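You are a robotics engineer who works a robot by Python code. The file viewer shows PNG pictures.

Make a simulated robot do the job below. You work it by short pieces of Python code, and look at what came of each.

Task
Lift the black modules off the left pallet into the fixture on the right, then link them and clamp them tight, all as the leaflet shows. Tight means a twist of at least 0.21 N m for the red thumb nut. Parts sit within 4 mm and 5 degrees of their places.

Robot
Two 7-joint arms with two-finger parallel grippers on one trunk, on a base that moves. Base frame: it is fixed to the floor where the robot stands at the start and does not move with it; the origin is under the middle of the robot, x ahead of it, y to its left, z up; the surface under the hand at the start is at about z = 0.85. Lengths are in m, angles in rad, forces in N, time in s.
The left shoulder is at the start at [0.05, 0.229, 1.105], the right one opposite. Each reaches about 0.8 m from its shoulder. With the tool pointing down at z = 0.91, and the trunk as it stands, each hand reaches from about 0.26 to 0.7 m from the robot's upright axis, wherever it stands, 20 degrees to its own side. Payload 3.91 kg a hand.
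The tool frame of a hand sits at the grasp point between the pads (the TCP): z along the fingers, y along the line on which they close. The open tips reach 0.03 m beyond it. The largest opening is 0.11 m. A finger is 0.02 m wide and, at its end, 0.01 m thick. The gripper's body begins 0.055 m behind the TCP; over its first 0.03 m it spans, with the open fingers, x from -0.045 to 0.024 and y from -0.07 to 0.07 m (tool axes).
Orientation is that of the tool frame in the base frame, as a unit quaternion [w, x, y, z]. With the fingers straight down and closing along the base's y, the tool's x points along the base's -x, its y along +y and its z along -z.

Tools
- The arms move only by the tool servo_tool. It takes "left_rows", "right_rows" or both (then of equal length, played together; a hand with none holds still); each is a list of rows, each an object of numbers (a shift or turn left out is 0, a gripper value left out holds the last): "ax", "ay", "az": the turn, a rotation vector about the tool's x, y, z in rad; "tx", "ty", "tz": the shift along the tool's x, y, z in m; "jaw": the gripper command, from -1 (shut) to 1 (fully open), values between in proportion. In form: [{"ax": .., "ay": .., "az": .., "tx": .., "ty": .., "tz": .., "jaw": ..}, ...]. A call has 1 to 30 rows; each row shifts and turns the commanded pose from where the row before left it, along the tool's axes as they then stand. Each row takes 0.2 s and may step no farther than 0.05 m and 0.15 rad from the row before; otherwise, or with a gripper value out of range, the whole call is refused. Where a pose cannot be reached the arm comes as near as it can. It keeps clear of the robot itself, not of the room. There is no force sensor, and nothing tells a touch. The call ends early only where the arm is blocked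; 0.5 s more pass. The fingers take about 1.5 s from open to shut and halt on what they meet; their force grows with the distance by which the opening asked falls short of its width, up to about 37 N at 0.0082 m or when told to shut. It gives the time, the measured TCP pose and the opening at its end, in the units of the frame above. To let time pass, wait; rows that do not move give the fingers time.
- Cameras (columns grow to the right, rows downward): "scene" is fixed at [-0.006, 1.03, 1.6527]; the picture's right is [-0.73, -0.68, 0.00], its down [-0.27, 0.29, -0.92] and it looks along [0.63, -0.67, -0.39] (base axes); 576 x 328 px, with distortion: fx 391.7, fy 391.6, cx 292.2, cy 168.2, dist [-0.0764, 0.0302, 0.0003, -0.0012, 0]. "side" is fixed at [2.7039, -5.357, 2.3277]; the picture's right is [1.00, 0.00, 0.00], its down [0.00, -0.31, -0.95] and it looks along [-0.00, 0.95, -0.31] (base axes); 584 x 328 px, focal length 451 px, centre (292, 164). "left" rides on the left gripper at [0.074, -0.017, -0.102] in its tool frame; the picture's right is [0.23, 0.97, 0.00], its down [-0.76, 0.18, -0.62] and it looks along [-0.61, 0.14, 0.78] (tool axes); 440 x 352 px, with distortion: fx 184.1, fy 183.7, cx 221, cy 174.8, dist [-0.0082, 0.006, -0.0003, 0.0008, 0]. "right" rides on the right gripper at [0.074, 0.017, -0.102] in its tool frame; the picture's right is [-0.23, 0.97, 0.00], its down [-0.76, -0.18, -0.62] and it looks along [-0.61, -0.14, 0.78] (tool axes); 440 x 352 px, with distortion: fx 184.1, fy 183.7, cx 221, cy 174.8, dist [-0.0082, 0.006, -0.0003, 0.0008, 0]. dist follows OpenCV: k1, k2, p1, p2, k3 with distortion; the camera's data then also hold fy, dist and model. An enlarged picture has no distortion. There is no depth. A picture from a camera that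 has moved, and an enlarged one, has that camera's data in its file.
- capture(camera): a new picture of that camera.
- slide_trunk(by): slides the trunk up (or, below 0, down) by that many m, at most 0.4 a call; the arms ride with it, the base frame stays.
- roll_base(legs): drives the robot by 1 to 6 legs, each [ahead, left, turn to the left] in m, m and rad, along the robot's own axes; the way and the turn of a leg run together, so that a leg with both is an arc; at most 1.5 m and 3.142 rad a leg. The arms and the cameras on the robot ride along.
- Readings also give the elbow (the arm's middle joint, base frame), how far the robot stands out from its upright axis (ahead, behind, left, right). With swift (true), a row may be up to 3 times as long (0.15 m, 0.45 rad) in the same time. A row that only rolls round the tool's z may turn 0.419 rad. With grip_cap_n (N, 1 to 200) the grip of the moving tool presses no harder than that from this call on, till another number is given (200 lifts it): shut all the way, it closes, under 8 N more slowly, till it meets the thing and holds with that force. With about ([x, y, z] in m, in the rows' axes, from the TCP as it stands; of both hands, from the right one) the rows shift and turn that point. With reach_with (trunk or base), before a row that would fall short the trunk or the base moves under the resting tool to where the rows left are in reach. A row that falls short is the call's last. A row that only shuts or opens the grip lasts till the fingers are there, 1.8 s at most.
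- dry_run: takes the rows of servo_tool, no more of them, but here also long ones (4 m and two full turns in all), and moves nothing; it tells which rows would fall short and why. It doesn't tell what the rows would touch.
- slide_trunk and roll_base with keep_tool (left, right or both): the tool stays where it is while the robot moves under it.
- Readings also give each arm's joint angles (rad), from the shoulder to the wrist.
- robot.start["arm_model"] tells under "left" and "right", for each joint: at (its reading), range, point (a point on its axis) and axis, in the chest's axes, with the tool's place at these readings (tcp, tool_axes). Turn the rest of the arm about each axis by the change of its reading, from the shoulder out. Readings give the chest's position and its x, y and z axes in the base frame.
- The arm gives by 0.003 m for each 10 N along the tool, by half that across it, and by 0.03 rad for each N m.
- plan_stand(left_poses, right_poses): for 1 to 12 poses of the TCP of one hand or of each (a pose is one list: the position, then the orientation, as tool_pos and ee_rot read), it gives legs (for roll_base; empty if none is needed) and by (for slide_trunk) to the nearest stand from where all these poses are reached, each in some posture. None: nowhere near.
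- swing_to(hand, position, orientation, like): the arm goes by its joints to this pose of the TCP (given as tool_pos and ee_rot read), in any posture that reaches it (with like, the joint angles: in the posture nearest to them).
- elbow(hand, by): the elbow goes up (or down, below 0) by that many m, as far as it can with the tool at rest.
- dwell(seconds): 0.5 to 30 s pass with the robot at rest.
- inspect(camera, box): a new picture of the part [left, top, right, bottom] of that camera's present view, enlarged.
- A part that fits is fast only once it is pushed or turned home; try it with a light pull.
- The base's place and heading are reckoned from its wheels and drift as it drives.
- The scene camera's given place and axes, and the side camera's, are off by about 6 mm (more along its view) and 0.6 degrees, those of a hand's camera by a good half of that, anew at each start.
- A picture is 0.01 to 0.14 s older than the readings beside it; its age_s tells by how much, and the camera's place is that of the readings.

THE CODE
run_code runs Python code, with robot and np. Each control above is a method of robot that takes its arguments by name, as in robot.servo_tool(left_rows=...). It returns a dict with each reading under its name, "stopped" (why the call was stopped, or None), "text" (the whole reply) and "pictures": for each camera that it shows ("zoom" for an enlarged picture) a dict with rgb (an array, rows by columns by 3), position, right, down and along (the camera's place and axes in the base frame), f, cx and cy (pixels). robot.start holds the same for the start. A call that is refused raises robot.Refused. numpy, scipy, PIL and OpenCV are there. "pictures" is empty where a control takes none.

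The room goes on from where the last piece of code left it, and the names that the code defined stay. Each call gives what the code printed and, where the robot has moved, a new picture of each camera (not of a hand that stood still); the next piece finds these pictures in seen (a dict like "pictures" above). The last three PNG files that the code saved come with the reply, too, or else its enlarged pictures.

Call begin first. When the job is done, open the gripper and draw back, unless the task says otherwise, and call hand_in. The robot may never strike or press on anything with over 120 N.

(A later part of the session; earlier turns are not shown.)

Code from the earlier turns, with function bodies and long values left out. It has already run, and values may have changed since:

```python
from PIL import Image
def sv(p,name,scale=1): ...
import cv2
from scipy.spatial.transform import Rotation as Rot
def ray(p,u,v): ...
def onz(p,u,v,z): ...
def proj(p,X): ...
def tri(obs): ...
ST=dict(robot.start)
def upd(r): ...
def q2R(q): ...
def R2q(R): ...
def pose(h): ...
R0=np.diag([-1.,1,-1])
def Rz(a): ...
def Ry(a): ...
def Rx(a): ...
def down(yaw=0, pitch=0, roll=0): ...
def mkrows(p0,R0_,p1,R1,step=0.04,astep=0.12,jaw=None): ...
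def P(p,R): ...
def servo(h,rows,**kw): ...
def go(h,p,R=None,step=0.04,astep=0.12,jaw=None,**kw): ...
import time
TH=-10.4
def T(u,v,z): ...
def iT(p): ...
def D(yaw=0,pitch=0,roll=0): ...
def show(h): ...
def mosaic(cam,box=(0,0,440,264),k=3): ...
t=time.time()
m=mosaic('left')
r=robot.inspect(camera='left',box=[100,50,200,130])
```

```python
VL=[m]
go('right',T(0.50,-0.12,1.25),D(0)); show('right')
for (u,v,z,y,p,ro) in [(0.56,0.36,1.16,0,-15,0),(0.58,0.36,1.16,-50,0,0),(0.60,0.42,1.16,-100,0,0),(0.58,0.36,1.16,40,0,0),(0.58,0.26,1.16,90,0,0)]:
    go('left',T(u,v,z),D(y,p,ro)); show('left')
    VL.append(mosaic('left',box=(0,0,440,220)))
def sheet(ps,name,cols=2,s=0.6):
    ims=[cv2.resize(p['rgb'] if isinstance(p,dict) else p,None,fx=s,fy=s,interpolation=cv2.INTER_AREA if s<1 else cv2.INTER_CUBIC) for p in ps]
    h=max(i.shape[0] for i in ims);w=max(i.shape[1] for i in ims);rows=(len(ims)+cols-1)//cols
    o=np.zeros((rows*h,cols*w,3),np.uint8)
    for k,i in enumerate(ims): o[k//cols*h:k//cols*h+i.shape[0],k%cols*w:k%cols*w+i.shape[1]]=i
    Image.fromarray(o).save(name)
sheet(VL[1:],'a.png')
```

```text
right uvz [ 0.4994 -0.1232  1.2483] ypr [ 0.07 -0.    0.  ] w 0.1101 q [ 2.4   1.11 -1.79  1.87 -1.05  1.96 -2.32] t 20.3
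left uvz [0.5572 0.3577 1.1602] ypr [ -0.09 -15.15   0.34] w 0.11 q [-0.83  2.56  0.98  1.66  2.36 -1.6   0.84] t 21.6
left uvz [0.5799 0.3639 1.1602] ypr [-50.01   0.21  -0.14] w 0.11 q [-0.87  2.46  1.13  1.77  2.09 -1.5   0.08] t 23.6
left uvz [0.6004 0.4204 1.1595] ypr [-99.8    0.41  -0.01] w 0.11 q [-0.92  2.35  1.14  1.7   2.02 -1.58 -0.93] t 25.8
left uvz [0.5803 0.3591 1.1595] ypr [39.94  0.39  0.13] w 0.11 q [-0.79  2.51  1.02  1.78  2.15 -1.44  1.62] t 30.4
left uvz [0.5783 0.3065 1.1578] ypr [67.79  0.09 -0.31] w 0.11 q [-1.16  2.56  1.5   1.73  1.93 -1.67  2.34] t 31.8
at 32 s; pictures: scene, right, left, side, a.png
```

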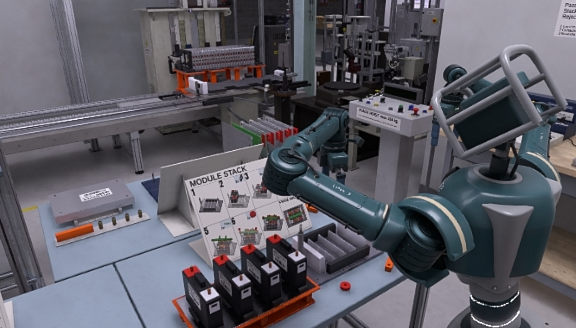

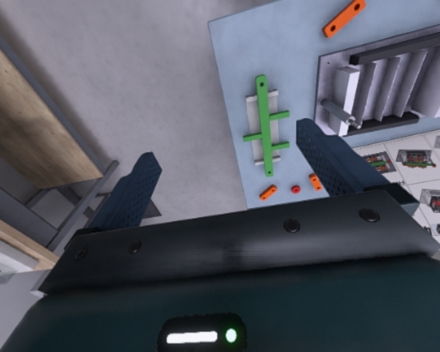

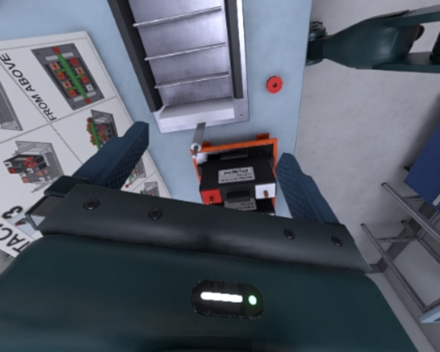

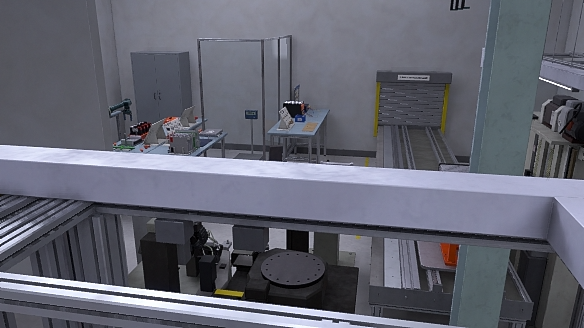

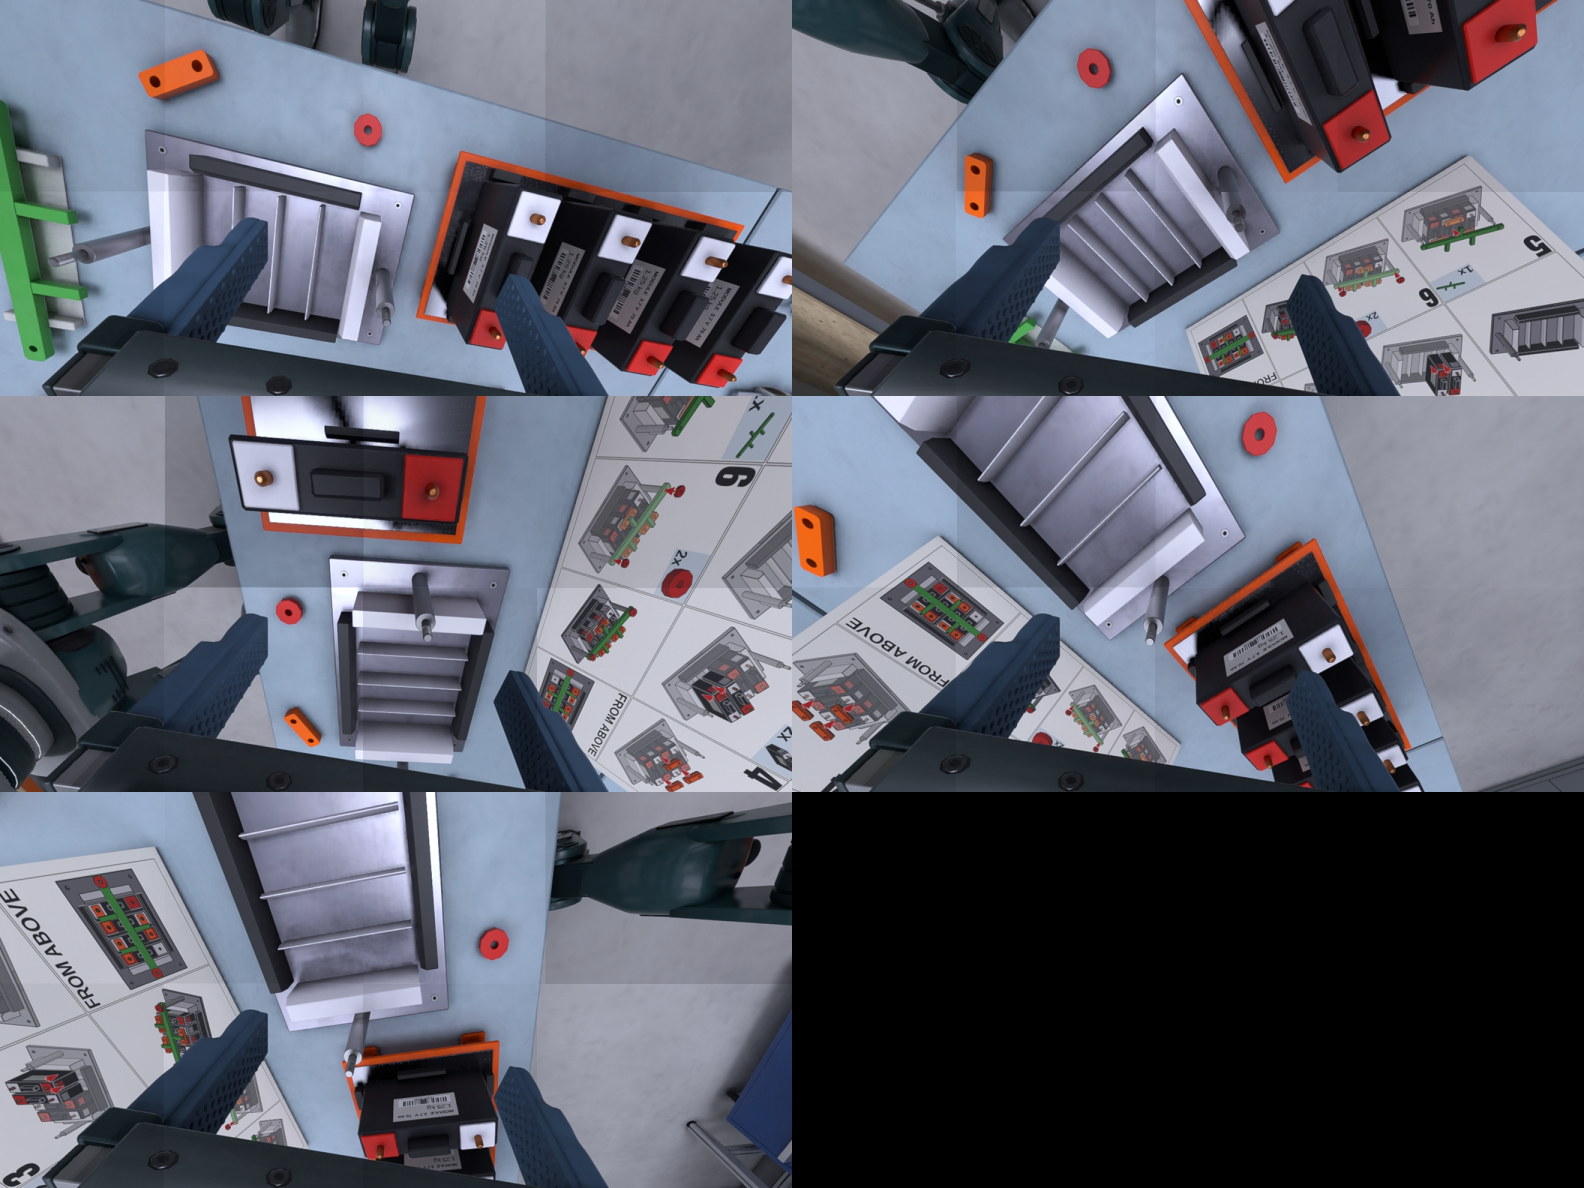

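```python
def s6(i,x,y): return (VL[i],x/0.6,y/0.6)
F={}
F['FL']=tri([(VL[0],468,157),s6(1,398,205),s6(2,386,101),s6(3,344,179),s6(4,433,137),s6(5,434,206)])
F['BL']=tri([(VL[0],462,413),s6(1,370,334),s6(3,493,189),s6(4,316,229)])
F['nut']=tri([s6(1,368,130),s6(2,302,68),s6(3,289,215),s6(4,468,38),s6(5,494,152)])
F['w1']=tri([(VL[0],623,192),s6(1,541,219),s6(3,261,83),s6(4,538,262),s6(5,479,353)])
F['r1']=tri([(VL[0],583,430),s6(1,498,338),s6(2,573,134),s6(3,433,96),s6(5,380,364)])
F['w2']=tri([(VL[0],834,252),s6(1,635,242),s6(4,573,326)])
for k,(X,e) in F.items(): print(k,iT(X),np.round(np.array(e)*1000,1))
def ortho(p,c,size,res=0.0002,grid=0):
    su,sv_=(size,size) if np.isscalar(size) else size
    nu,nv=int(round(su/res)),int(round(sv_/res))
    U=c[0]-(np.arange(nu)-(nu-1)/2)*res;V=c[1]-(np.arange(nv)-(nv-1)/2)*res
    VV,UU=np.meshgrid(V,U)
    X=(Rz(TH)@np.stack([UU.ravel(),VV.ravel(),np.full(UU.size,c[2])])).T
    uv=proj(p,X).astype(np.float32).reshape(nu,nv,2)
    im=cv2.remap(p['rgb'],uv[...,0],uv[...,1],cv2.INTER_CUBIC)
    if grid:
        ov=im.copy()
        for g in np.arange(np.ceil(U[-1]/grid),np.floor(U[0]/grid)+1)*grid:
            y=int(round((U[0]-g)/res));cv2.line(ov,(0,y),(nv,y),(255,255,0),1);cv2.putText(im,'%.3f'%g,(0,y-2),0,0.4,(0,255,0),1)
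        for g in np.arange(np.ceil(V[-1]/grid),np.floor(V[0]/grid)+1)*grid:
            x=int(round((V[0]-g)/res));cv2.line(ov,(x,0),(x,nu),(255,255,0),1);cv2.putText(im,'%.3f'%g,(x+2,12),0,0.4,(0,255,0),1)
        im=cv2.addWeighted(im,0.75,ov,0.25,0)
    return im
c=iT(F['FL'][0])
sheet([ortho(VL[i],[0.63,0.25,c[2]],(0.26,0.34),0.0005,0.02) for i in (1,2,3,4)],'a.png',s=1)
c=iT(F['w1'][0])
sheet([ortho(VL[i],[0.6,0.58,c[2]-0.015],(0.18,0.36),0.0005,0.02) for i in (0,1,3,4)],'b.png',s=1)
```

```text
FL [0.5465 0.3785 0.8749] [3.9 1.5 3.6 3.3 1.4 3.2]
BL [0.7163 0.3775 0.8747] [3.  2.2 3.5 2.5]
nut [0.4788 0.3307 0.8758] [1.3 2.  3.5 1.2 2.8]
w1 [0.5224 0.4758 1.0245] [2.  2.3 3.9 2.  3.3]
r1 [0.6225 0.4747 1.0257] [2.6 2.3 3.4 3.3 3.3]
w2 [0.5235 0.5629 1.0199] [0.5 2.5 2.1]
at 32 s; pictures: a.png, b.png
```

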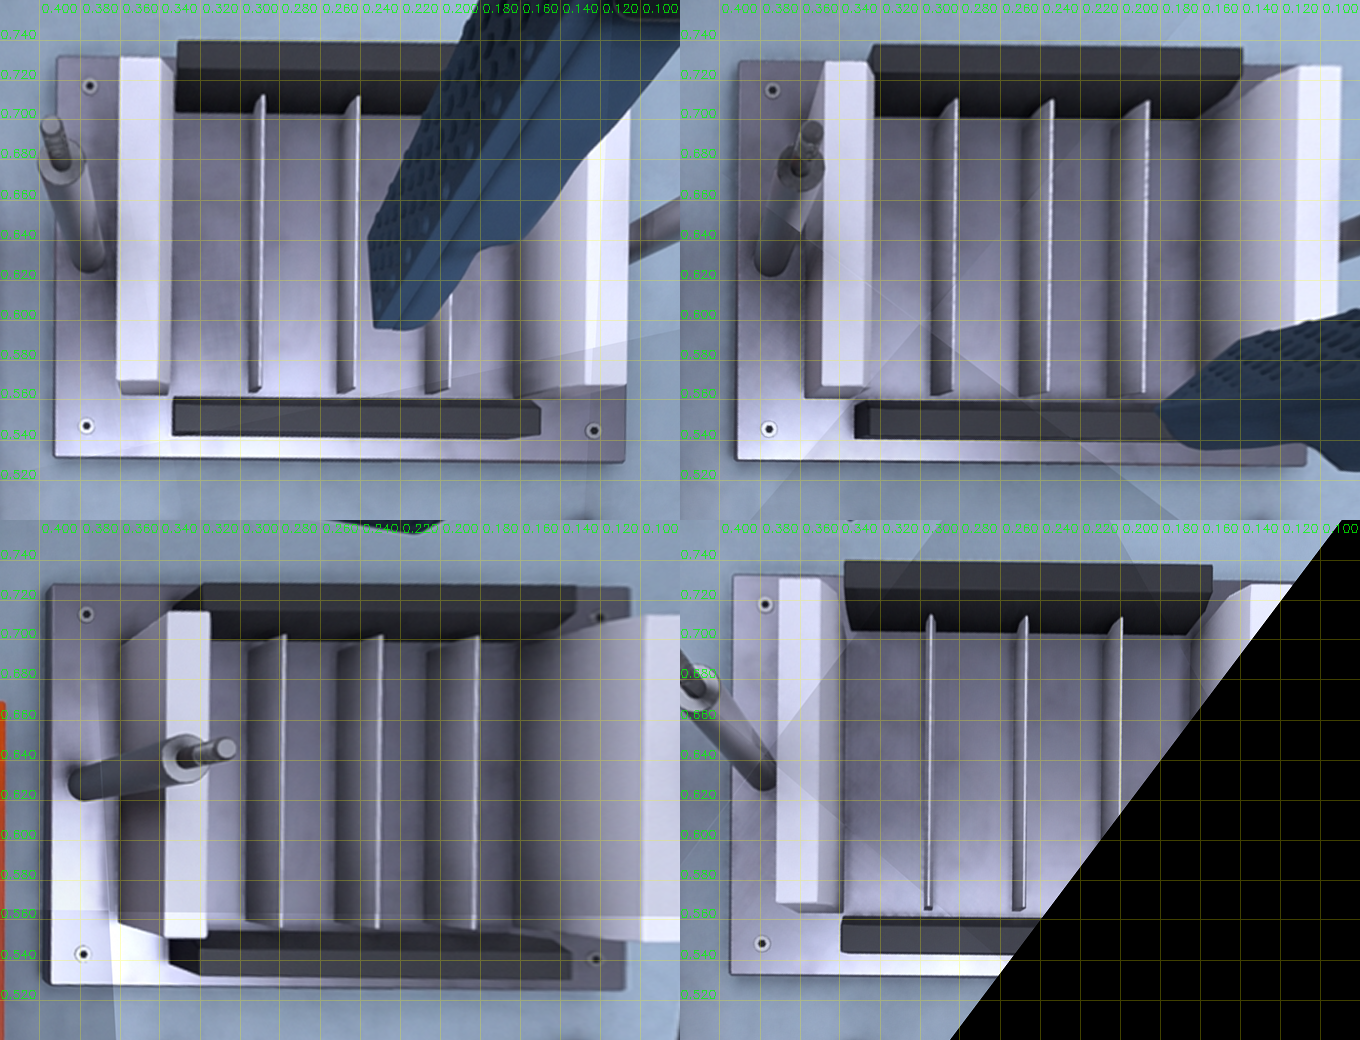

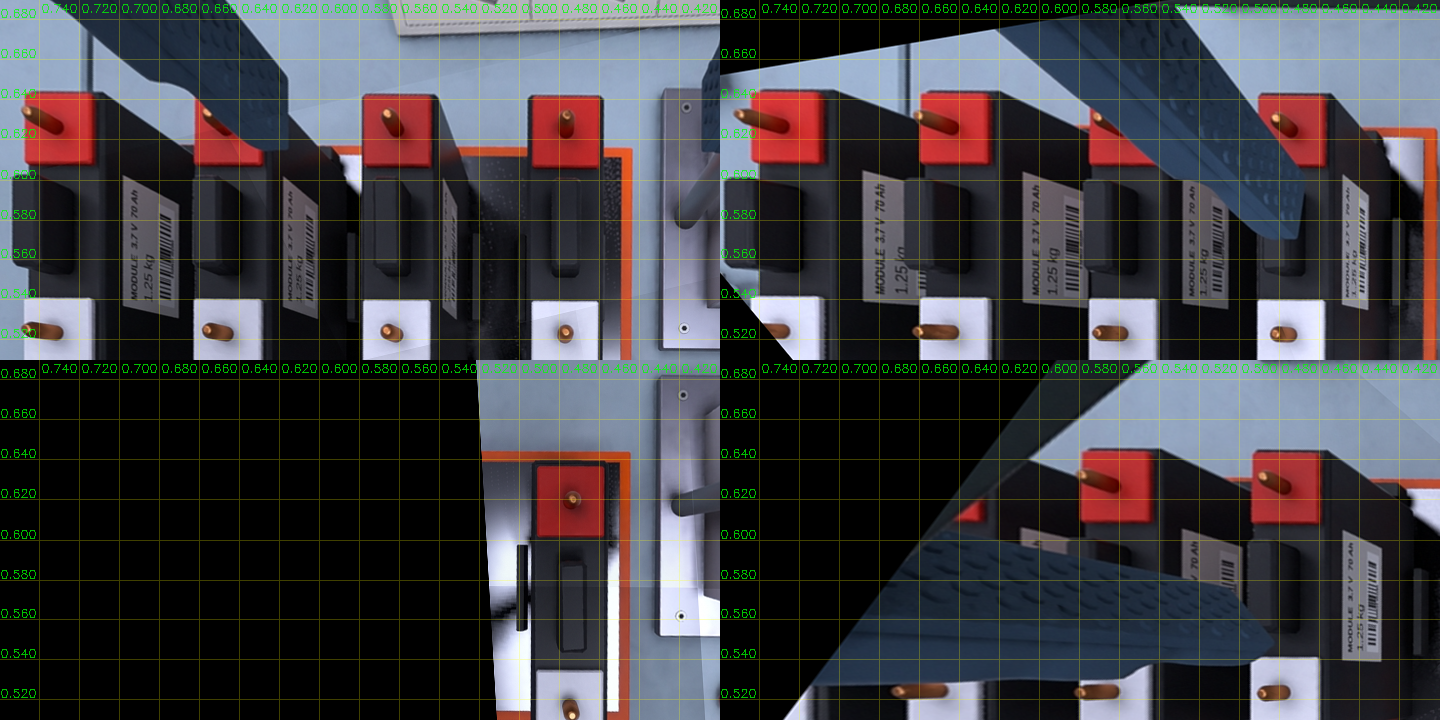

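```python
from scipy.optimize import least_squares
from scipy.ndimage import map_coordinates,gaussian_filter,gaussian_filter1d
CAL={'left':np.zeros(6),'right':np.zeros(6),'scene':np.zeros(6)}
def cor(p,d=None):
    if d is None: d=CAL[p['cam']]
    M=np.array([p['right'],p['down'],p['along']]).T
    U_,_,Vt=np.linalg.svd(M);M=U_@Vt
    M2=M@Rot.from_rotvec(d[3:6]).as_matrix()
    q=dict(p);q.update(position=p['position']+M@d[:3],right=M2[:,0],down=M2[:,1],along=M2[:,2]);return q
def Tm(X): return (Rz(TH)@np.asarray(X,float).T).T
def samp(p,X):
    uv=proj(p,Tm(X.reshape(-1,3))).astype(np.float32)
    n=len(uv);w=1000;pad=(-n)%w
    uv=np.vstack([uv,np.zeros((pad,2),np.float32)]).reshape(-1,w,2)
    return cv2.remap(p['rgb'],uv[...,0],uv[...,1],cv2.INTER_CUBIC).reshape(-1,3)[:n].reshape(X.shape).astype(float)
def edges(p,pts,nrm,w,res=0.00005,sig=0.0002,pol=0):
    s=np.arange(-w,w+1e-9,res)
    I=samp(p,pts[:,None,:]+s[None,:,None]*nrm[:,None,:])
    G=gaussian_filter1d(I,sig/res,axis=1,order=1)
    g=np.linalg.norm(G,axis=2) if pol==0 else pol*G.sum(2)
    k=g[:,2:-2].argmax(1)+2
    return s[k],g[np.arange(len(k)),k]
def fitcirc(p,c,r,search=0.004,pol=0,w=0.0007):
    c=np.array(c,float);a=np.linspace(0,2*np.pi,48,endpoint=False);N=np.stack([np.cos(a),np.sin(a),0*a],1)
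    if search:
        g=np.arange(-search,search+1e-9,0.0003);C=np.array([[c[0]+x,c[1]+y,c[2]] for x in g for y in g])
        dI=samp(p,C[:,None]+(r+0.0005)*N[None,::2])-samp(p,C[:,None]+(r-0.0005)*N[None,::2])
        sc=np.sqrt(np.linalg.norm(dI,axis=2)).mean(1) if pol==0 else (np.sign(dI.sum(2)*pol)*np.sqrt(abs(dI.sum(2)))).mean(1)
        c=C[sc.argmax()]
    for it in range(3):
        s,g=edges(p,c+r*N,N,w,pol=pol)
        x=least_squares(lambda x:(N[:,:2]@x[:2]+x[2]-s)*1000,np.zeros(3),loss='cauchy',f_scale=0.1)
        c=c+np.array([x.x[0],x.x[1],0]);r+=x.x[2]
    return c,r,float(np.median(abs(x.fun)))
def fitrect(p,c,a,b,ang=0,search=0.004,w=0.001,frac=0.7,sides=(0,1,2,3),fix=False):
    # a: half size along the direction ang (deg from u), b: across
    c=np.array(c,float)
    def mk(c,a,b,ang):
        e1=Rz(ang)[:,0];e2=Rz(ang)[:,1];t=np.linspace(-frac,frac,16)[:,None]
        P_=[c+a*e1+t*b*e2,c-a*e1+t*b*e2,c+b*e2+t*a*e1,c-b*e2+t*a*e1];N=[e1,-e1,e2,-e2]
        return np.vstack([P_[i] for i in sides]),np.vstack([np.tile(N[i],(16,1)) for i in sides])
    if search:
        P_,N=mk(c,a,b,ang);g=np.arange(-search,search+1e-9,0.0004);C=np.array([[x,y,0] for x in g for y in g])
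        dI=samp(p,C[:,None]+(P_+0.0008*N)[None,::2])-samp(p,C[:,None]+(P_-0.0008*N)[None,::2])
        c=c+C[np.linalg.norm(dI,axis=2).mean(1).argmax()]
    for it in range(3):
        P_,N=mk(c,a,b,ang);s,g=edges(p,P_,N,w);E=P_+s[:,None]*N
        def f(x):
            P2,N2=mk(c+[x[0],x[1],0],a+x[2],b+x[3],ang+x[4]);return np.r_[((E-P2)*N2).sum(1)*1000,x[2:4]*(1e5 if fix else 10),x[:2]*1]
        x=least_squares(f,np.zeros(5),loss='cauchy',f_scale=0.1,x_scale=[1e-3]*4+[1])
        c=c+[x.x[0],x.x[1],0];a+=x.x[2];b+=x.x[3];ang+=x.x[4]
    return c,a,b,ang,float(np.median(abs(x.fun[:-4])))
def ba(obs,X0,cams=('left',),prior=(0.004,0.008)):
    names=list(X0);nc=len(cams)
    def f(x):
        r=[]
        for n,p,uv in obs:
            d=x[6*cams.index(p['cam']):][:6] if p['cam'] in cams else CAL[p['cam']]
            q=cor(p,d);X=Tm(x[6*nc+3*names.index(n):][:3])
            r+=list((proj(q,X)[0]-uv)/q['f']*np.linalg.norm(X-q['position'])*1000)
        for i in range(nc): r+=list(x[6*i:6*i+3]/prior[0]*0.3)+list(x[6*i+3:6*i+6]/prior[1]*0.3)
        return np.array(r)
    x=least_squares(f,np.r_[np.concatenate([CAL[c] for c in cams]) if nc else [],np.concatenate([X0[n] for n in names])],loss='soft_l1',f_scale=0.3,x_scale=1e-3)
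    for i,c in enumerate(cams): CAL[c]=x.x[6*i:6*i+6].copy()
    return {n:x.x[6*nc+3*i:][:3] for i,n in enumerate(names)},x.fun[:2*len(obs)].reshape(-1,2)
man={'FL':[(VL[0],468,157),s6(1,398,205),s6(2,386,101),s6(3,344,179),s6(4,433,137),s6(5,434,206)],'BL':[(VL[0],462,413),s6(1,370,334),s6(3,493,189),s6(4,316,229)],
'nut':[s6(1,368,130),s6(2,302,68),s6(3,289,215),s6(4,468,38),s6(5,494,152)],'w1':[(VL[0],623,192),s6(1,541,219),s6(3,261,83),s6(4,538,262),s6(5,479,353)],'r1':[(VL[0],583,430),s6(1,498,338),s6(2,573,134),s6(3,433,96),s6(5,380,364)]}
obs=[(n,p,np.array([u,v])) for n in man for p,u,v in man[n]]
X,res=ba(obs,{n:iT(F[n][0]) for n in man})
print(CAL,X,np.sqrt((res**2).mean()))
sheet([ortho(cor(VL[i]),X[n]-[0,0,0.014*(n[0] in 'wr')],0.05,0.0002,0.01) for n in X for i in range(6)],'a.png',cols=6,s=1)
```

```text
{'left': array([ 0.0032,  0.0017, -0.0052,  0.0098,  0.001 , -0.0051]), 'right': array([0., 0., 0., 0., 0., 0.]), 'scene': array([0., 0., 0., 0., 0., 0.])} {'FL': array([0.5431, 0.3793, 0.8642]), 'BL': array([0.7197, 0.3787, 0.864 ]), 'nut': array([0.4724, 0.3299, 0.8609]), 'w1': array([0.5181, 0.4789, 1.0215]), 'r1': array([0.6222, 0.4791, 1.0226])} 0.7552711656799399
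at 32 s; pictures: a.png
```

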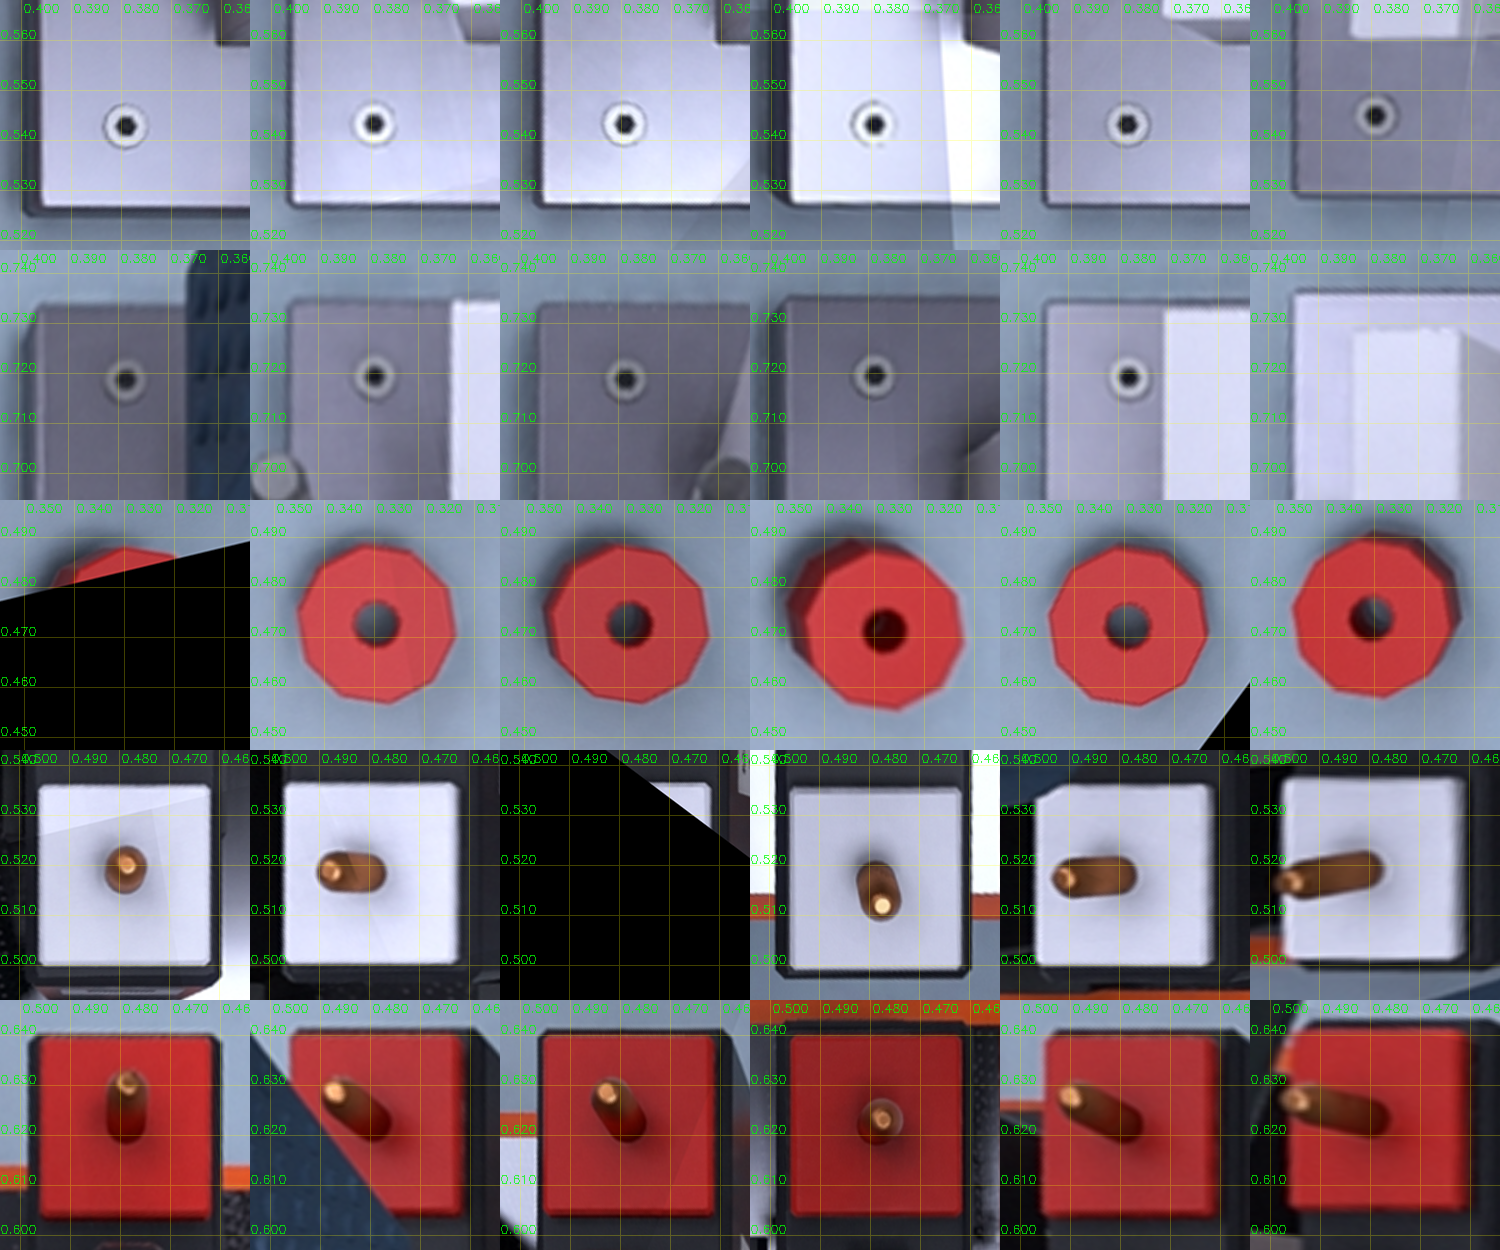

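```python
def inview(p,X,m=25):
    uv=proj(p,Tm(X))[0];h,w=p['rgb'].shape[:2];return m<uv[0]<w-m and m<uv[1]<h-m
FE={'FL':('c',[0.5431,0.3793,0.864],0.002),'BL':('c',[0.7197,0.3787,0.864],0.002),'FR':('c',[0.5415,0.1185,0.864],0.002),'BR':('c',[0.718,0.117,0.864],0.002),'nut':('c',[0.4724,0.3299,0.864],0.0046)}
for i in range(4):
    FE['w%d'%(i+1)]=('r',[0.5181+0.0004*i,0.479+0.0865*i,1.006]);FE['r%d'%(i+1)]=('r',[0.6222+0.0004*i,0.479+0.0865*i,1.006])
def detect(views,FE,verbose=True,search=0.004):
    obs=[]
    for i,p in enumerate(views):
        q=cor(p)
        for n,f in FE.items():
            if not inview(q,f[1]): continue
            if f[0]=='c':
                c,r,e=fitcirc(q,f[1],f[2],search=search,pol=1 if f[2]<0.003 else 0);ok=e<0.13 and abs(r-f[2])<0.0004;inf=(r*1000,)
            else:
                c,a,b,ang,e=fitrect(q,f[1],0.018,0.0172,search=search);ok=e<0.1 and abs(a-0.018)<0.0005 and abs(b-0.0172)<0.0005 and abs(ang)<2;inf=(a*1000,b*1000,ang)
            if verbose: print(i,n,c,np.round(inf,2),round(e,2),ok)
            if ok: obs.append((n,p,proj(q,Tm(c))[0]))
    return obs
obs=detect(VL[:5],FE)
```

```text
0 FL [0.5428 0.379  0.864 ] [1.93] 0.05 True
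0 BL [0.7186 0.3784 0.864 ] [1.96] 0.08 True
0 BR [0.7133 0.1184 0.864 ] [1.84] 0.14 False
0 w1 [0.5181 0.4789 1.006 ] [18.2  17.24 -0.07] 0.01 True
0 r1 [0.6235 0.4789 1.006 ] [18.58 17.29 -0.04] 0.02 False
0 w2 [0.5182 0.5657 1.006 ] [18.22 17.37 -0.11] 0.01 True
0 r2 [0.6242 0.5659 1.006 ] [17.89 17.88 -0.04] 0.03 False
0 w3 [0.5182 0.6528 1.006 ] [18.25 17.32 -0.11] 0.01 True
0 r3 [0.623  0.6522 1.006 ] [17.85 17.06 -0.44] 0.1 True
0 w4 [0.5182 0.7397 1.006 ] [18.26 17.31 -0.11] 0.01 True
0 r4 [0.6242 0.739  1.006 ] [17.89 17.14 -0.06] 0.05 True
1 FL [0.5433 0.3795 0.864 ] [1.86] 0.05 True
1 BL [0.7194 0.3787 0.864 ] [1.84] 0.06 True
1 FR [0.5424 0.115  0.864 ] [1.97] 0.05 True
1 BR [0.7202 0.1148 0.864 ] [2.04] 0.16 False
1 nut [0.4727 0.3294 0.864 ] [4.47] 0.09 True
1 w1 [0.5184 0.4805 1.006 ] [18.19 17.44 -0.02] 0.04 True
1 r1 [0.6245 0.4796 1.006 ] [18.17 17.28  0.1 ] 0.12 False
1 w2 [0.5185 0.5673 1.006 ] [18.2  17.28 -0.07] 0.02 True
1 r2 [0.6236 0.567  1.006 ] [18.12 16.93 -1.83] 0.16 False
1 w3 [0.5185 0.654  1.006 ] [18.2  17.43 -0.14] 0.05 True
1 r3 [0.6242 0.6536 1.006 ] [18.61 17.44  0.12] 0.06 False
1 r4 [0.6242 0.7398 1.006 ] [18.69 17.21 -0.08] 0.1 False
2 FL [0.5432 0.3793 0.864 ] [1.89] 0.05 True
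2 BL [0.7188 0.3785 0.864 ] [1.99] 0.05 True
2 FR [0.5373 0.1169 0.864 ] [1.81] 0.21 False
2 BR [0.7227 0.1203 0.864 ] [1.94] 0.12 True
2 nut [0.4728 0.3295 0.864 ] [4.44] 0.08 True
2 r1 [0.6244 0.4803 1.006 ] [18.15 17.15 -0.11] 0.03 True
2 r2 [0.6247 0.5656 1.006 ] [18.16 17.07 -0.19] 0.04 True
3 FL [0.543  0.3793 0.864 ] [1.85] 0.05 True
3 BL [0.7196 0.3787 0.864 ] [1.94] 0.06 True
3 FR [0.5419 0.1155 0.864 ] [1.76] 0.07 True
3 BR [0.7181 0.1148 0.864 ] [1.93] 0.1 True
3 nut [0.4722 0.3292 0.864 ] [4.31] 0.07 True
3 w1 [0.5168 0.4787 1.006 ] [18.33 17.29 -0.1 ] 0.0 True
3 r1 [0.6227 0.4786 1.006 ] [17.83 17.34  0.06] 0.01 True
4 FL [0.5431 0.3789 0.864 ] [1.91] 0.09 True
4 BL [0.7192 0.3778 0.864 ] [1.91] 0.09 True
4 nut [0.4724 0.3292 0.864 ] [4.43] 0.05 True
4 w1 [0.5179 0.4806 1.006 ] [18.23 17.32 -0.21] 0.05 True
4 r1 [0.6241 0.4805 1.006 ] [18.33 17.16 -0.09] 0.09 True
4 w2 [0.5179 0.5673 1.006 ] [18.14 17.45  0.05] 0.08 True
4 r2 [0.624  0.5669 1.006 ] [18.47 17.21 -0.14] 0.15 False
4 w3 [0.518 0.654 1.006] [18.07 17.61 -0.45] 0.09 True
at 32 s; pictures: none, as the robot has not moved
```

```python
obs=[o for o in obs if o[0]!='BR']
cnt={n:sum(o[0]==n for o in obs) for n in FE}
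obs=[o for o in obs if cnt[o[0]]>1]
X,res=ba(obs,{n:np.array(FE[n][1]) for n in FE if cnt[n]>1})
print(CAL['left'],np.sqrt((res**2).mean()))
for n in X: print(n,X[n])
AM=robot.start['arm_model']
def fkc(h,q,full=False):
    a=AM[h];R=np.eye(3);t=np.zeros(3);pts=[];axs=[]
    for i in range(7):
        ax=np.array(a['axis'][i]);ax=ax/np.linalg.norm(ax);pt=np.array(a['point'][i])
        pts.append(R@pt+t);axs.append(R@ax)
        Ri=Rot.from_rotvec(ax*(q[i]-a['at'][i])).as_matrix()
        t=t+R@(pt-Ri@pt);R=R@Ri
    p=R@np.array(a['tcp'])+t;Rt=R@np.array(a['tool_axes']).T
    return (p,Rt,np.array(pts),np.array(axs)) if full else (p,Rt)
def chest(): return np.array(ST['chest position']),np.array(ST['chest axes']).T
def fk(h,q,ch=None):
    c,C=ch or chest();p,R=fkc(h,q);return c+C@p,C@R
def ik(h,p,R,q0,ch=None,it=150,mid=0.3):
    c,C=ch or chest();p=C.T@(p-c);R=C.T@R;q=np.array(q0,float);rg=np.array(AM[h]['range']);m=rg.mean(1);hw=(rg[:,1]-rg[:,0])/2
    for k in range(it):
        pp,RR,pts,axs=fkc(h,q,True)
        e=np.r_[p-pp,0.3*Rot.from_matrix(R@RR.T).as_rotvec()]
        J=np.vstack([np.cross(axs,pp-pts).T,0.3*axs.T]);Ji=J.T@np.linalg.inv(J@J.T+1e-4*np.eye(6))
        dq=Ji@e+(np.eye(7)-Ji@J)@(-mid*((q-m)/hw)**7*(k<it-15))
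        dq*=min(1,0.25/np.abs(dq).max()) if np.abs(dq).max()>0 else 1
        q=np.clip(q+dq,rg[:,0],rg[:,1])
    return q,np.linalg.norm(e),np.minimum(q-rg[:,0],rg[:,1]-q).min(),c+C@pts[3]
for h in('left','right'): print(fk(h,ST[h+'_joint angles'])[0]-pose(h)[0])
rng=np.random.default_rng(0)
def iks(h,p,R,n=25,ch=None):
    rg=np.array(AM[h]['range']);out=[]
    for i in range(n):
        q,e,mg,el=ik(h,p,R,rng.uniform(rg[:,0],rg[:,1]),ch,it=80)
        if e<1e-3 and not any(np.abs(q-o[0]).max()<0.4 for o in out): out.append((q,mg,iT(el)))
    return sorted(out,key=lambda o:-o[1])
for pt in [(0.57,0.74,1.04),(0.57,0.48,1.16),(0.63,0.18,1.12),(0.63,0.18,1.0)]:
    print(pt)
    for o in iks('left',T(*pt),D(0)): print('  ',np.round(o[0],2),round(o[1],2),o[2])
print(iT(chest()[0]))
```

```text
[ 0.0034  0.     -0.004   0.0073  0.0006 -0.0059] 0.2163041092056198
FL [0.5433 0.3792 0.8631]
BL [0.7194 0.3784 0.8623]
FR [0.5422 0.1162 0.8643]
nut [0.473  0.3294 0.8641]
w1 [0.5179 0.4789 1.0072]
r1 [0.6226 0.4789 1.0077]
w2 [0.5179 0.565  1.0069]
w3 [0.518  0.6513 1.0066]
[-0.0002 -0.0023  0.0002]
[ 0.0001 -0.0021 -0.0001]
(0.57, 0.74, 1.04)
   [-0.59  1.98  0.27  1.37  1.99 -1.31 -0.08] 0.56 [0.2808 0.6976 1.3003]
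   [1.77 0.05 1.73 1.37 1.34 1.45 1.76] 0.45 [0.4961 0.4504 1.2621]
   [ 1.76  0.05  1.72  1.37 -1.79 -1.46 -1.39] 0.45 [0.4965 0.4501 1.26  ]
   [-0.61  2.43 -0.31  1.37 -0.42  0.97  2.7 ] 0.13 [0.3403 0.6218 1.3838]
(0.57, 0.48, 1.16)
   [-0.6   2.25  0.76  1.81  2.11 -1.48  0.65] 0.32 [0.3212 0.648  1.3655]
   [ 2.15  1.03 -1.84  1.81  1.91 -1.73  0.76] 0.28 [0.3439 0.6708 1.2968]
   [ 2.02  1.04 -1.68  1.81 -1.28  1.79 -2.35] 0.21 [0.3507 0.6727 1.2782]
(0.63, 0.18, 1.12)
   [ 1.94  0.15 -1.77  1.31 -1.18  1.53 -2.02] 0.47 [0.4825 0.442  1.3133]
   [ 1.88  0.16 -1.68  1.31  1.88 -1.6   1.14] 0.41 [0.4882 0.4447 1.2961]
(0.63, 0.18, 1.0)
   [ 1.67  0.17 -1.75  1.38 -1.44  1.43 -1.95] 0.57 [0.5006 0.4483 1.2305]
   [ 1.53  0.18 -1.56  1.38  1.53 -1.57  1.19] 0.44 [0.5011 0.4516 1.192 ]
[0.1428 0.1866 1.2043]
at 32 s; pictures: none, as the robot has not moved
```

```python
go('left',T(0.50,0.55,1.22),D(0)); show('left')
q,e,mg,el=ik('left',T(0.50,0.60,1.22),D(0),[2.1,1.2,-1.8,1.8,1.9,-1.73,0.5]);print(q,e,mg,iT(el))
try:
    r=upd(robot.swing_to(hand='left',position=[float(x) for x in T(0.50,0.60,1.22)],orientation=R2q(D(0)),like=[float(x) for x in q]));print(r['text'])
except robot.Refused as ex: print(ex)
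show('left')
```

```text
left uvz [0.4992 0.5468 1.2233] ypr [-0.04 -0.21 -0.25] w 0.11 q [-0.61  1.91  1.14  1.88  2.01 -1.93  0.66] t 34.2
[ 2.4653  1.325  -1.9264  1.7886  1.9011 -2.0071  0.5023] 0.006517885281280466 0.0 [0.2572 0.7118 1.2725]
clock: 40.2
left_tool_pos: [0.5993, 0.4996, 1.2197]
left_ee_rot: [-0.001, 0.093, 0.996, -0.003]
left_grip_width: 0.11
left_joint angles: [2.463, 1.325, -1.927, 1.789, 1.904, -2.019, 0.499]
left_elbow: [0.3845, 0.6522, 1.2729]
right_tool_pos: [0.4693, -0.2087, 1.2479]
right_ee_rot: [0.0, 0.091, 0.996, 0.0]
right_grip_width: 0.1101
right_joint angles: [2.396, 1.112, -1.787, 1.873, -1.052, 1.958, -2.318]
right_elbow: [0.2398, -0.3605, 1.317]
trunk travel left (down, up): [-0.425, 0.078]
robot x, y, heading: [0.1787, 0.1573, -0.183]
stands out: [0.405, 0.295, 0.587, 0.564]
chest position: [0.1744, 0.1577, 1.2043]
chest axes: [[0.9835, -0.1809, -0.0001], [0.1809, 0.9835, 0.0], [0.0001, 0.0, 1.0]]
left uvz [0.4993 0.5996 1.2197] ypr [-0.27 -0.08 -0.35] w 0.11 q [ 2.46  1.32 -1.93  1.79  1.9  -2.02  0.5 ] t 40.2
at 40 s; pictures: scene, left, side
```

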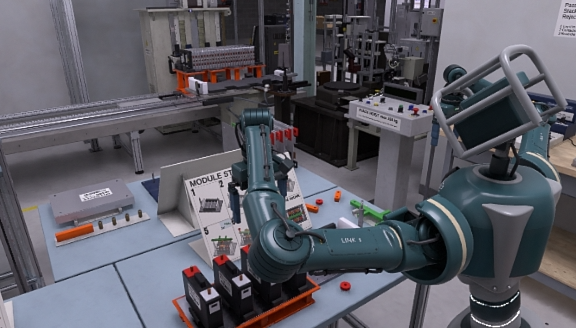

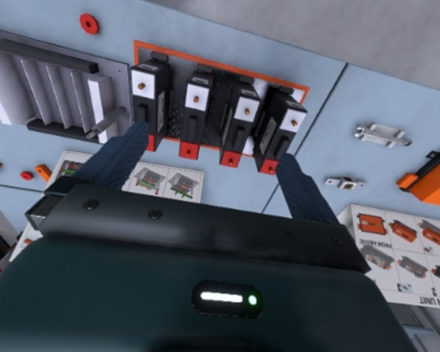

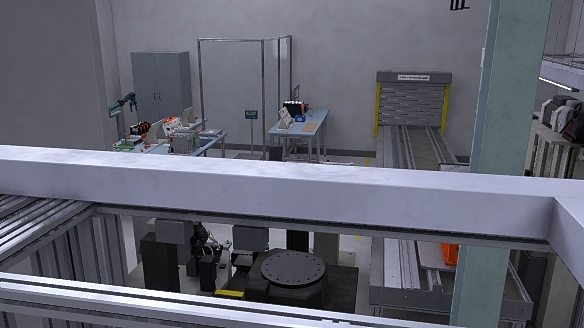

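```python
def wait(s=0.5): return upd(robot.dwell(seconds=s))
def err(h,p,R):
    p0,Ra=pose(h);return iT(p-p0)*1000,np.degrees(iT(Rot.from_matrix(R@Ra.T).as_rotvec()))
tp,tR=T(0.56,0.64,1.13),D(0,-10)
go('left',tp,tR);print(err('left',tp,tR));show('left')
wait();print(err('left',tp,tR))
wait();print(err('left',tp,tR))
servo('left',[dict(tx=0.0)]);print(err('left',tp,tR))
wait();print(err('left',tp,tR))
go('left',tp,tR);print(err('left',tp,tR))
wait();print(err('left',tp,tR))
go('left',tp,tR);print(err('left',tp,tR))
wait();print(err('left',tp,tR))
VL=VL[:5]+[mosaic('left',box=(0,0,440,220))]
```

```text
(array([-2.1094, -2.7306, -1.    ]), array([-0.4973,  0.0452, -0.2177]))
left uvz [0.5621 0.6427 1.131 ] ypr [ 0.31 -9.95  0.5 ] w 0.11 q [ 2.22  1.2  -2.07  1.5   1.82 -1.86  0.27] t 41.4
(array([-2.3242, -2.6684, -1.2   ]), array([-0.5077,  0.1589, -0.2168]))
(array([-2.3242, -2.6684, -1.2   ]), array([-0.5077,  0.1589, -0.2168]))
(array([-2.3242, -2.6684, -1.2   ]), array([-0.5077,  0.1589, -0.2168]))
(array([-2.3242, -2.6684, -1.2   ]), array([-0.5077,  0.1589, -0.2168]))
(array([ 1.7309,  0.7193, -1.4   ]), array([-0.1454, -0.1521, -0.363 ]))
(array([ 1.6767,  1.0144, -1.3   ]), array([-0.1354, -0.1512, -0.2493]))
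(array([-1.8262, -0.9503,  2.6   ]), array([0.2041, 0.3383, 0.1793]))
(array([-1.9426, -0.8699,  2.6   ]), array([0.2041, 0.3383, 0.1793]))
at 45 s; pictures: scene, left, side, 105_zoom.png, 106_zoom.png, 107_zoom.png
```

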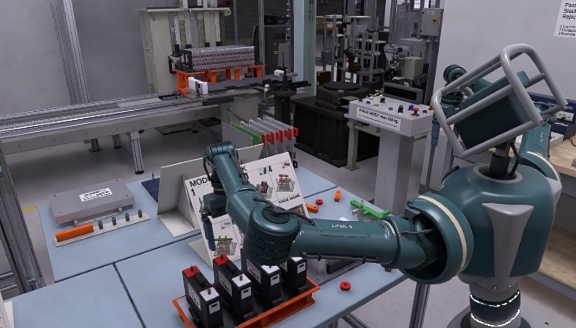

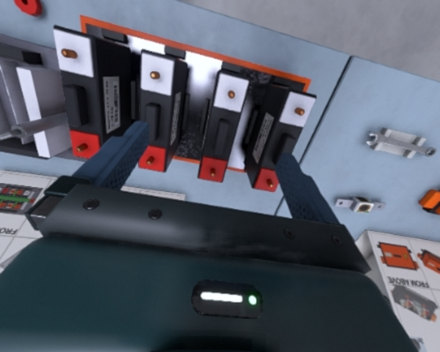

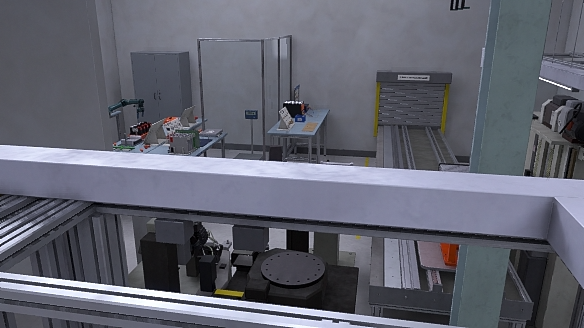

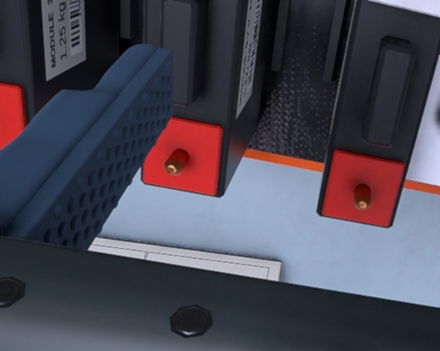

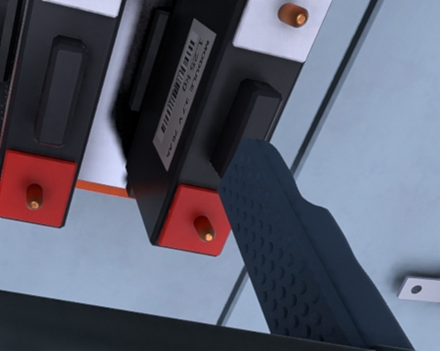

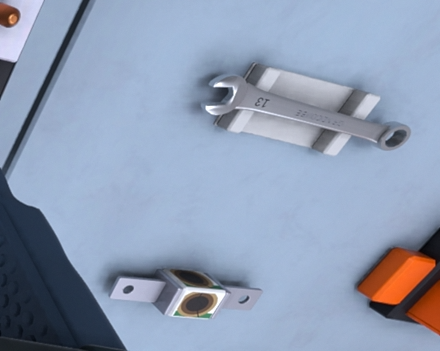

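```python
def rel(h,d=(0,0,0),rv=(0,0,0),n=1,R=None,**kw):
    # shift d (table axes, m) and turn rv (table axes, deg)
    p0,Ra=pose(h)
    if R is not None: Ra=R
    Rb=Rot.from_rotvec(Tm(np.radians(rv))).as_matrix()@Ra
    d=Tm(d);nn=max(np.linalg.norm(d)/n,1e-9);na=max(np.radians(np.linalg.norm(rv))/n,1e-9)
    return servo(h,mkrows(p0,Ra,p0+d,Rb,min(0.04,nn*1.0001),min(0.12,na*1.0001)),**kw)
def log(h,tag=''):
    e,a=err(h,tp,tR);print(tag,np.round(-e,1),np.round(-a,2),np.array(ST[h+'_joint angles']),np.round(iT(chest()[0])*1000,1),ST['clock'])
log('left')
for d in [(1,0,0)]*4+[(-1,0,0)]*4+[(0,1,0)]*4+[(0,-1,0)]*4+[(0,0,1)]*3+[(0,0,-1)]*3:
    rel('left',np.array(d)*0.001);log('left',str(d))
```

```text
[ 1.9  0.9 -2.6] [-0.2  -0.34 -0.18] [ 2.211  1.204 -2.066  1.508  1.829 -1.857  0.267] [ 142.2  188.9 1206.6] 45.3
(1, 0, 0) [ 2.   1.1 -1.5] [-0.2  -0.34 -0.18] [ 2.21   1.203 -2.066  1.506  1.829 -1.855  0.267] [ 142.2  188.9 1206.6] 45.8
(1, 0, 0) [ 2.8  0.2 -1.7] [-0.2  -0.34 -0.18] [ 2.208  1.197 -2.065  1.499  1.831 -1.855  0.265] [ 142.2  188.9 1206.6] 46.3
(1, 0, 0) [ 2.7  0.2 -1.7] [-0.2  -0.34 -0.18] [ 2.208  1.197 -2.065  1.499  1.831 -1.855  0.265] [ 142.1  189.  1206.6] 46.6
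(1, 0, 0) [ 4.9  1.3 -1.8] [-0.2  -0.34 -0.18] [ 2.203  1.192 -2.065  1.492  1.831 -1.852  0.264] [ 142.2  188.9 1206.6] 47.3
(-1, 0, 0) [ 4.   1.4 -2.3] [-0.2  -0.34 -0.18] [ 2.204  1.197 -2.065  1.497  1.829 -1.852  0.264] [ 142.2  189.  1206.6] 47.8
(-1, 0, 0) [ 1.8 -0.1 -0.8] [-0.2  -0.34 -0.18] [ 2.206  1.199 -2.063  1.503  1.831 -1.855  0.269] [ 142.2  188.9 1206.6] 48.4
(-1, 0, 0) [ 1.  -0.3 -2.2] [-0.2  -0.34 -0.18] [ 2.206  1.204 -2.063  1.511  1.829 -1.855  0.272] [ 142.2  189.  1206.6] 48.9
(-1, 0, 0) [ 0.4 -1.1 -1.6] [-0.2  -0.34 -0.18] [ 2.208  1.208 -2.061  1.518  1.827 -1.857  0.274] [ 142.1  189.  1206.6] 49.4
(0, 1, 0) [ 0.1 -0.9 -2.7] [-0.2  -0.34 -0.18] [ 2.253  1.197 -2.121  1.511  1.847 -1.843  0.265] [ 142.6  187.6 1205. ] 50.0
(0, 1, 0) [ 0.7  1.9 -2.5] [-0.2  -0.34 -0.18] [ 2.251  1.199 -2.119  1.508  1.845 -1.845  0.262] [ 142.5  187.8 1205.1] 50.5
(0, 1, 0) [ 1.4  2.  -0.9] [-0.2  -0.34 -0.18] [ 2.253  1.197 -2.119  1.503  1.845 -1.847  0.258] [ 142.5  187.8 1205.1] 50.9
(0, 1, 0) [ 0.1  4.3 -1.8] [-0.21 -0.34 -0.29] [ 2.253  1.201 -2.117  1.497  1.84  -1.85   0.25 ] [ 142.5  187.8 1205.1] 51.4
(0, -1, 0) [ 1.4  3.5 -2.1] [-0.2  -0.34 -0.18] [ 2.25   1.199 -2.117  1.503  1.841 -1.847  0.257] [ 142.6  187.7 1205.1] 52.0
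(0, -1, 0) [ 0.3  2.8 -1.3] [-0.2  -0.34 -0.18] [ 2.25   1.201 -2.115  1.508  1.841 -1.847  0.26 ] [ 142.6  187.7 1205.1] 52.4
(0, -1, 0) [-0.4  1.9 -2.2] [-0.2  -0.34 -0.18] [ 2.25   1.199 -2.115  1.51   1.843 -1.845  0.264] [ 142.6  187.7 1205.1] 52.9
(0, -1, 0) [-0.8 -0.7 -2.2] [-0.2  -0.34 -0.18] [ 2.25   1.201 -2.114  1.515  1.843 -1.847  0.267] [ 142.6  187.7 1205.1] 53.4
(0, 0, 1) [ 0.4  0.2 -0.7] [-0.2  -0.34 -0.18] [ 2.25   1.197 -2.112  1.511  1.847 -1.847  0.269] [ 142.6  187.7 1205.1] 53.9
(0, 0, 1) [-0.3 -0.3  0.5] [-0.2  -0.34 -0.18] [ 2.251  1.196 -2.112  1.51   1.847 -1.85   0.269] [ 142.6  187.7 1205.1] 54.4
(0, 0, 1) [-0.2 -0.2  0.6] [-0.2  -0.34 -0.18] [ 2.251  1.196 -2.11   1.51   1.847 -1.85   0.269] [ 142.5  187.8 1205.1] 54.7
(0, 0, -1) [-0.2 -0.2  0.6] [-0.2  -0.34 -0.18] [ 2.251  1.196 -2.112  1.51   1.847 -1.85   0.269] [ 142.6  187.7 1205.1] 55.0
(0, 0, -1) [-1.3 -0.5 -1.6] [-0.2  -0.34 -0.18] [ 2.251  1.199 -2.112  1.513  1.845 -1.848  0.269] [ 142.5  187.8 1205.1] 55.5
(0, 0, -1) [-1.2 -0.6 -1.7] [-0.2  -0.34 -0.18] [ 2.251  1.199 -2.112  1.513  1.845 -1.848  0.267] [ 142.6  187.7 1205.1] 55.8
at 56 s; pictures: scene, side
```

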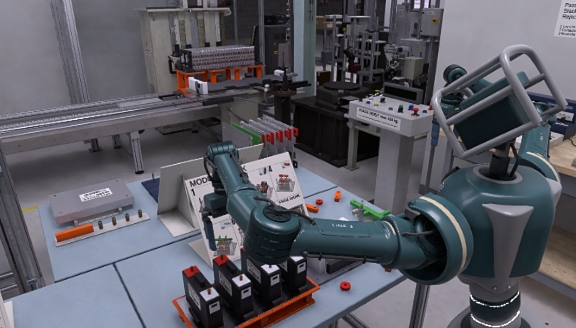

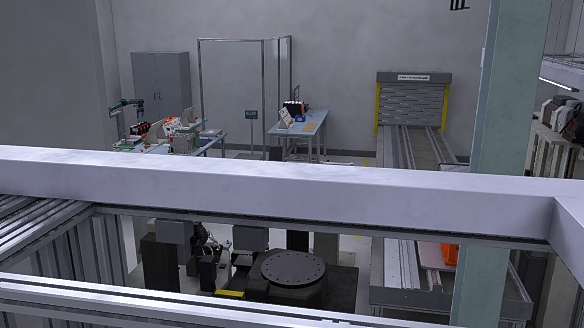

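```python
def zoomat(cam,X,k=5,half=None):
    # enlarged picture round the table point X
    base=robot.capture(camera=cam)['pictures'][cam] if half is None else half
    base=dict(base,cam=cam);u,v=proj(cor(base),Tm(X))[0]
    H0,W0=base['rgb'].shape[:2];w,h=W0/k/2,H0/k/2
    u=min(max(u,w),W0-w);v=min(max(v,h),H0-h)
    z=dict(robot.inspect(camera=cam,box=[float(u-w),float(v-h),float(u+w),float(v+h)])['pictures']['zoom']);z['cam']=cam
    if cam!='scene': z['tp'],z['tR']=pose(cam)
    return z
def cap(cam): return dict(robot.capture(camera=cam)['pictures'][cam],cam=cam)
PW={'w1':[0.5179,0.4789,1.007],'w2':[0.5179,0.565,1.007],'w3':[0.518,0.6513,1.007],'w4':[0.518,0.7376,1.007]}
def camerr():
    b=cap('left');A=[];y=[]
    for n in('w1','w2','w3','w4'):
        z=cor(zoomat('left',PW[n],4,b));c=fitrect(z,PW[n],0.018,0.0172)[0]
        o=iT(z['position']);d=(c-o)/np.linalg.norm(c-o);P_=np.eye(3)-np.outer(d,d);A.append(P_);y.append(P_@(np.array(PW[n])-o))
    return np.linalg.lstsq(np.vstack(A),np.concatenate(y),rcond=None)[0]*1000
cum=np.zeros(3)
for d in [(0,0,0)]+[(1,0,0)]*3+[(-1,0,0)]*3+[(0,1,0)]*2+[(0,-1,0)]*2+[(0,0,1)]*2+[(0,0,-1)]*2:
    if any(d): rel('left',np.array(d)*0.001)
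    cum+=d;e=-err('left',tp,tR)[0];ce=camerr()
    print(cum,'read-cmd',np.round(e-cum,1),'true-read',np.round(ce,1),'true-cmd',np.round(e+ce-cum,1))
Image.new('RGB',(8,8)).save('a.png')
```

```text
[0. 0. 0.] read-cmd [-1.2 -0.6 -1.7] true-read [ 0.8 -0.3  1.1] true-cmd [-0.4 -1.  -0.6]
[1. 0. 0.] read-cmd [ 0.1 -0.8 -1.8] true-read [0.1 0.9 1. ] true-cmd [ 0.3  0.1 -0.8]
[2. 0. 0.] read-cmd [-0.4 -0.7 -1.9] true-read [ 0.8 -0.   0.7] true-cmd [ 0.4 -0.7 -1.2]
[3. 0. 0.] read-cmd [ 1.2  0.5 -1.1] true-read [0.4 0.7 0.2] true-cmd [ 1.5  1.2 -0.9]
[2. 0. 0.] read-cmd [ 0.2  0.4 -1.3] true-read [-0.5  0.7  1.3] true-cmd [-0.3  1.1  0. ]
[1. 0. 0.] read-cmd [ 0.3  0.4 -2.4] true-read [-0.3  0.3  1. ] true-cmd [ 0.   0.6 -1.4]
[0. 0. 0.] read-cmd [ 0.3 -1.2 -0.6] true-read [-0.7  1.7  2.2] true-cmd [-0.4  0.6  1.6]
[0. 1. 0.] read-cmd [ 0.1 -0.6 -2.3] true-read [-0.1  0.5  1.2] true-cmd [-0.  -0.1 -1.1]
[0. 2. 0.] read-cmd [-0.1 -0.6 -2.2] true-read [-0.2  1.4  1.5] true-cmd [-0.3  0.8 -0.7]
[0. 1. 0.] read-cmd [-0.7 -1.  -0.4] true-read [-0.8  0.1  0.6] true-cmd [-1.6 -0.9  0.2]
[0. 0. 0.] read-cmd [-1.3 -0.9 -2.3] true-read [-0.  -0.2  1. ] true-cmd [-1.3 -1.1 -1.3]
[0. 0. 1.] read-cmd [-1.1  0.1 -2.4] true-read [0.3 0.4 1.3] true-cmd [-0.7  0.5 -1.1]
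[0. 0. 2.] read-cmd [ 0.3  0.4 -2.4] true-read [0.5 1.6 1.6] true-cmd [ 0.8  2.  -0.8]
[0. 0. 1.] read-cmd [-0.7 -0.9 -0.8] true-read [-0.6 -0.1  2. ] true-cmd [-1.3 -1.   1.2]
[0. 0. 0.] read-cmd [-0.9 -0.9 -0. ] true-read [-0.6 -0.1  2. ] true-cmd [-1.5 -0.9  2. ]
at 63 s; pictures: scene, side, a.png
```

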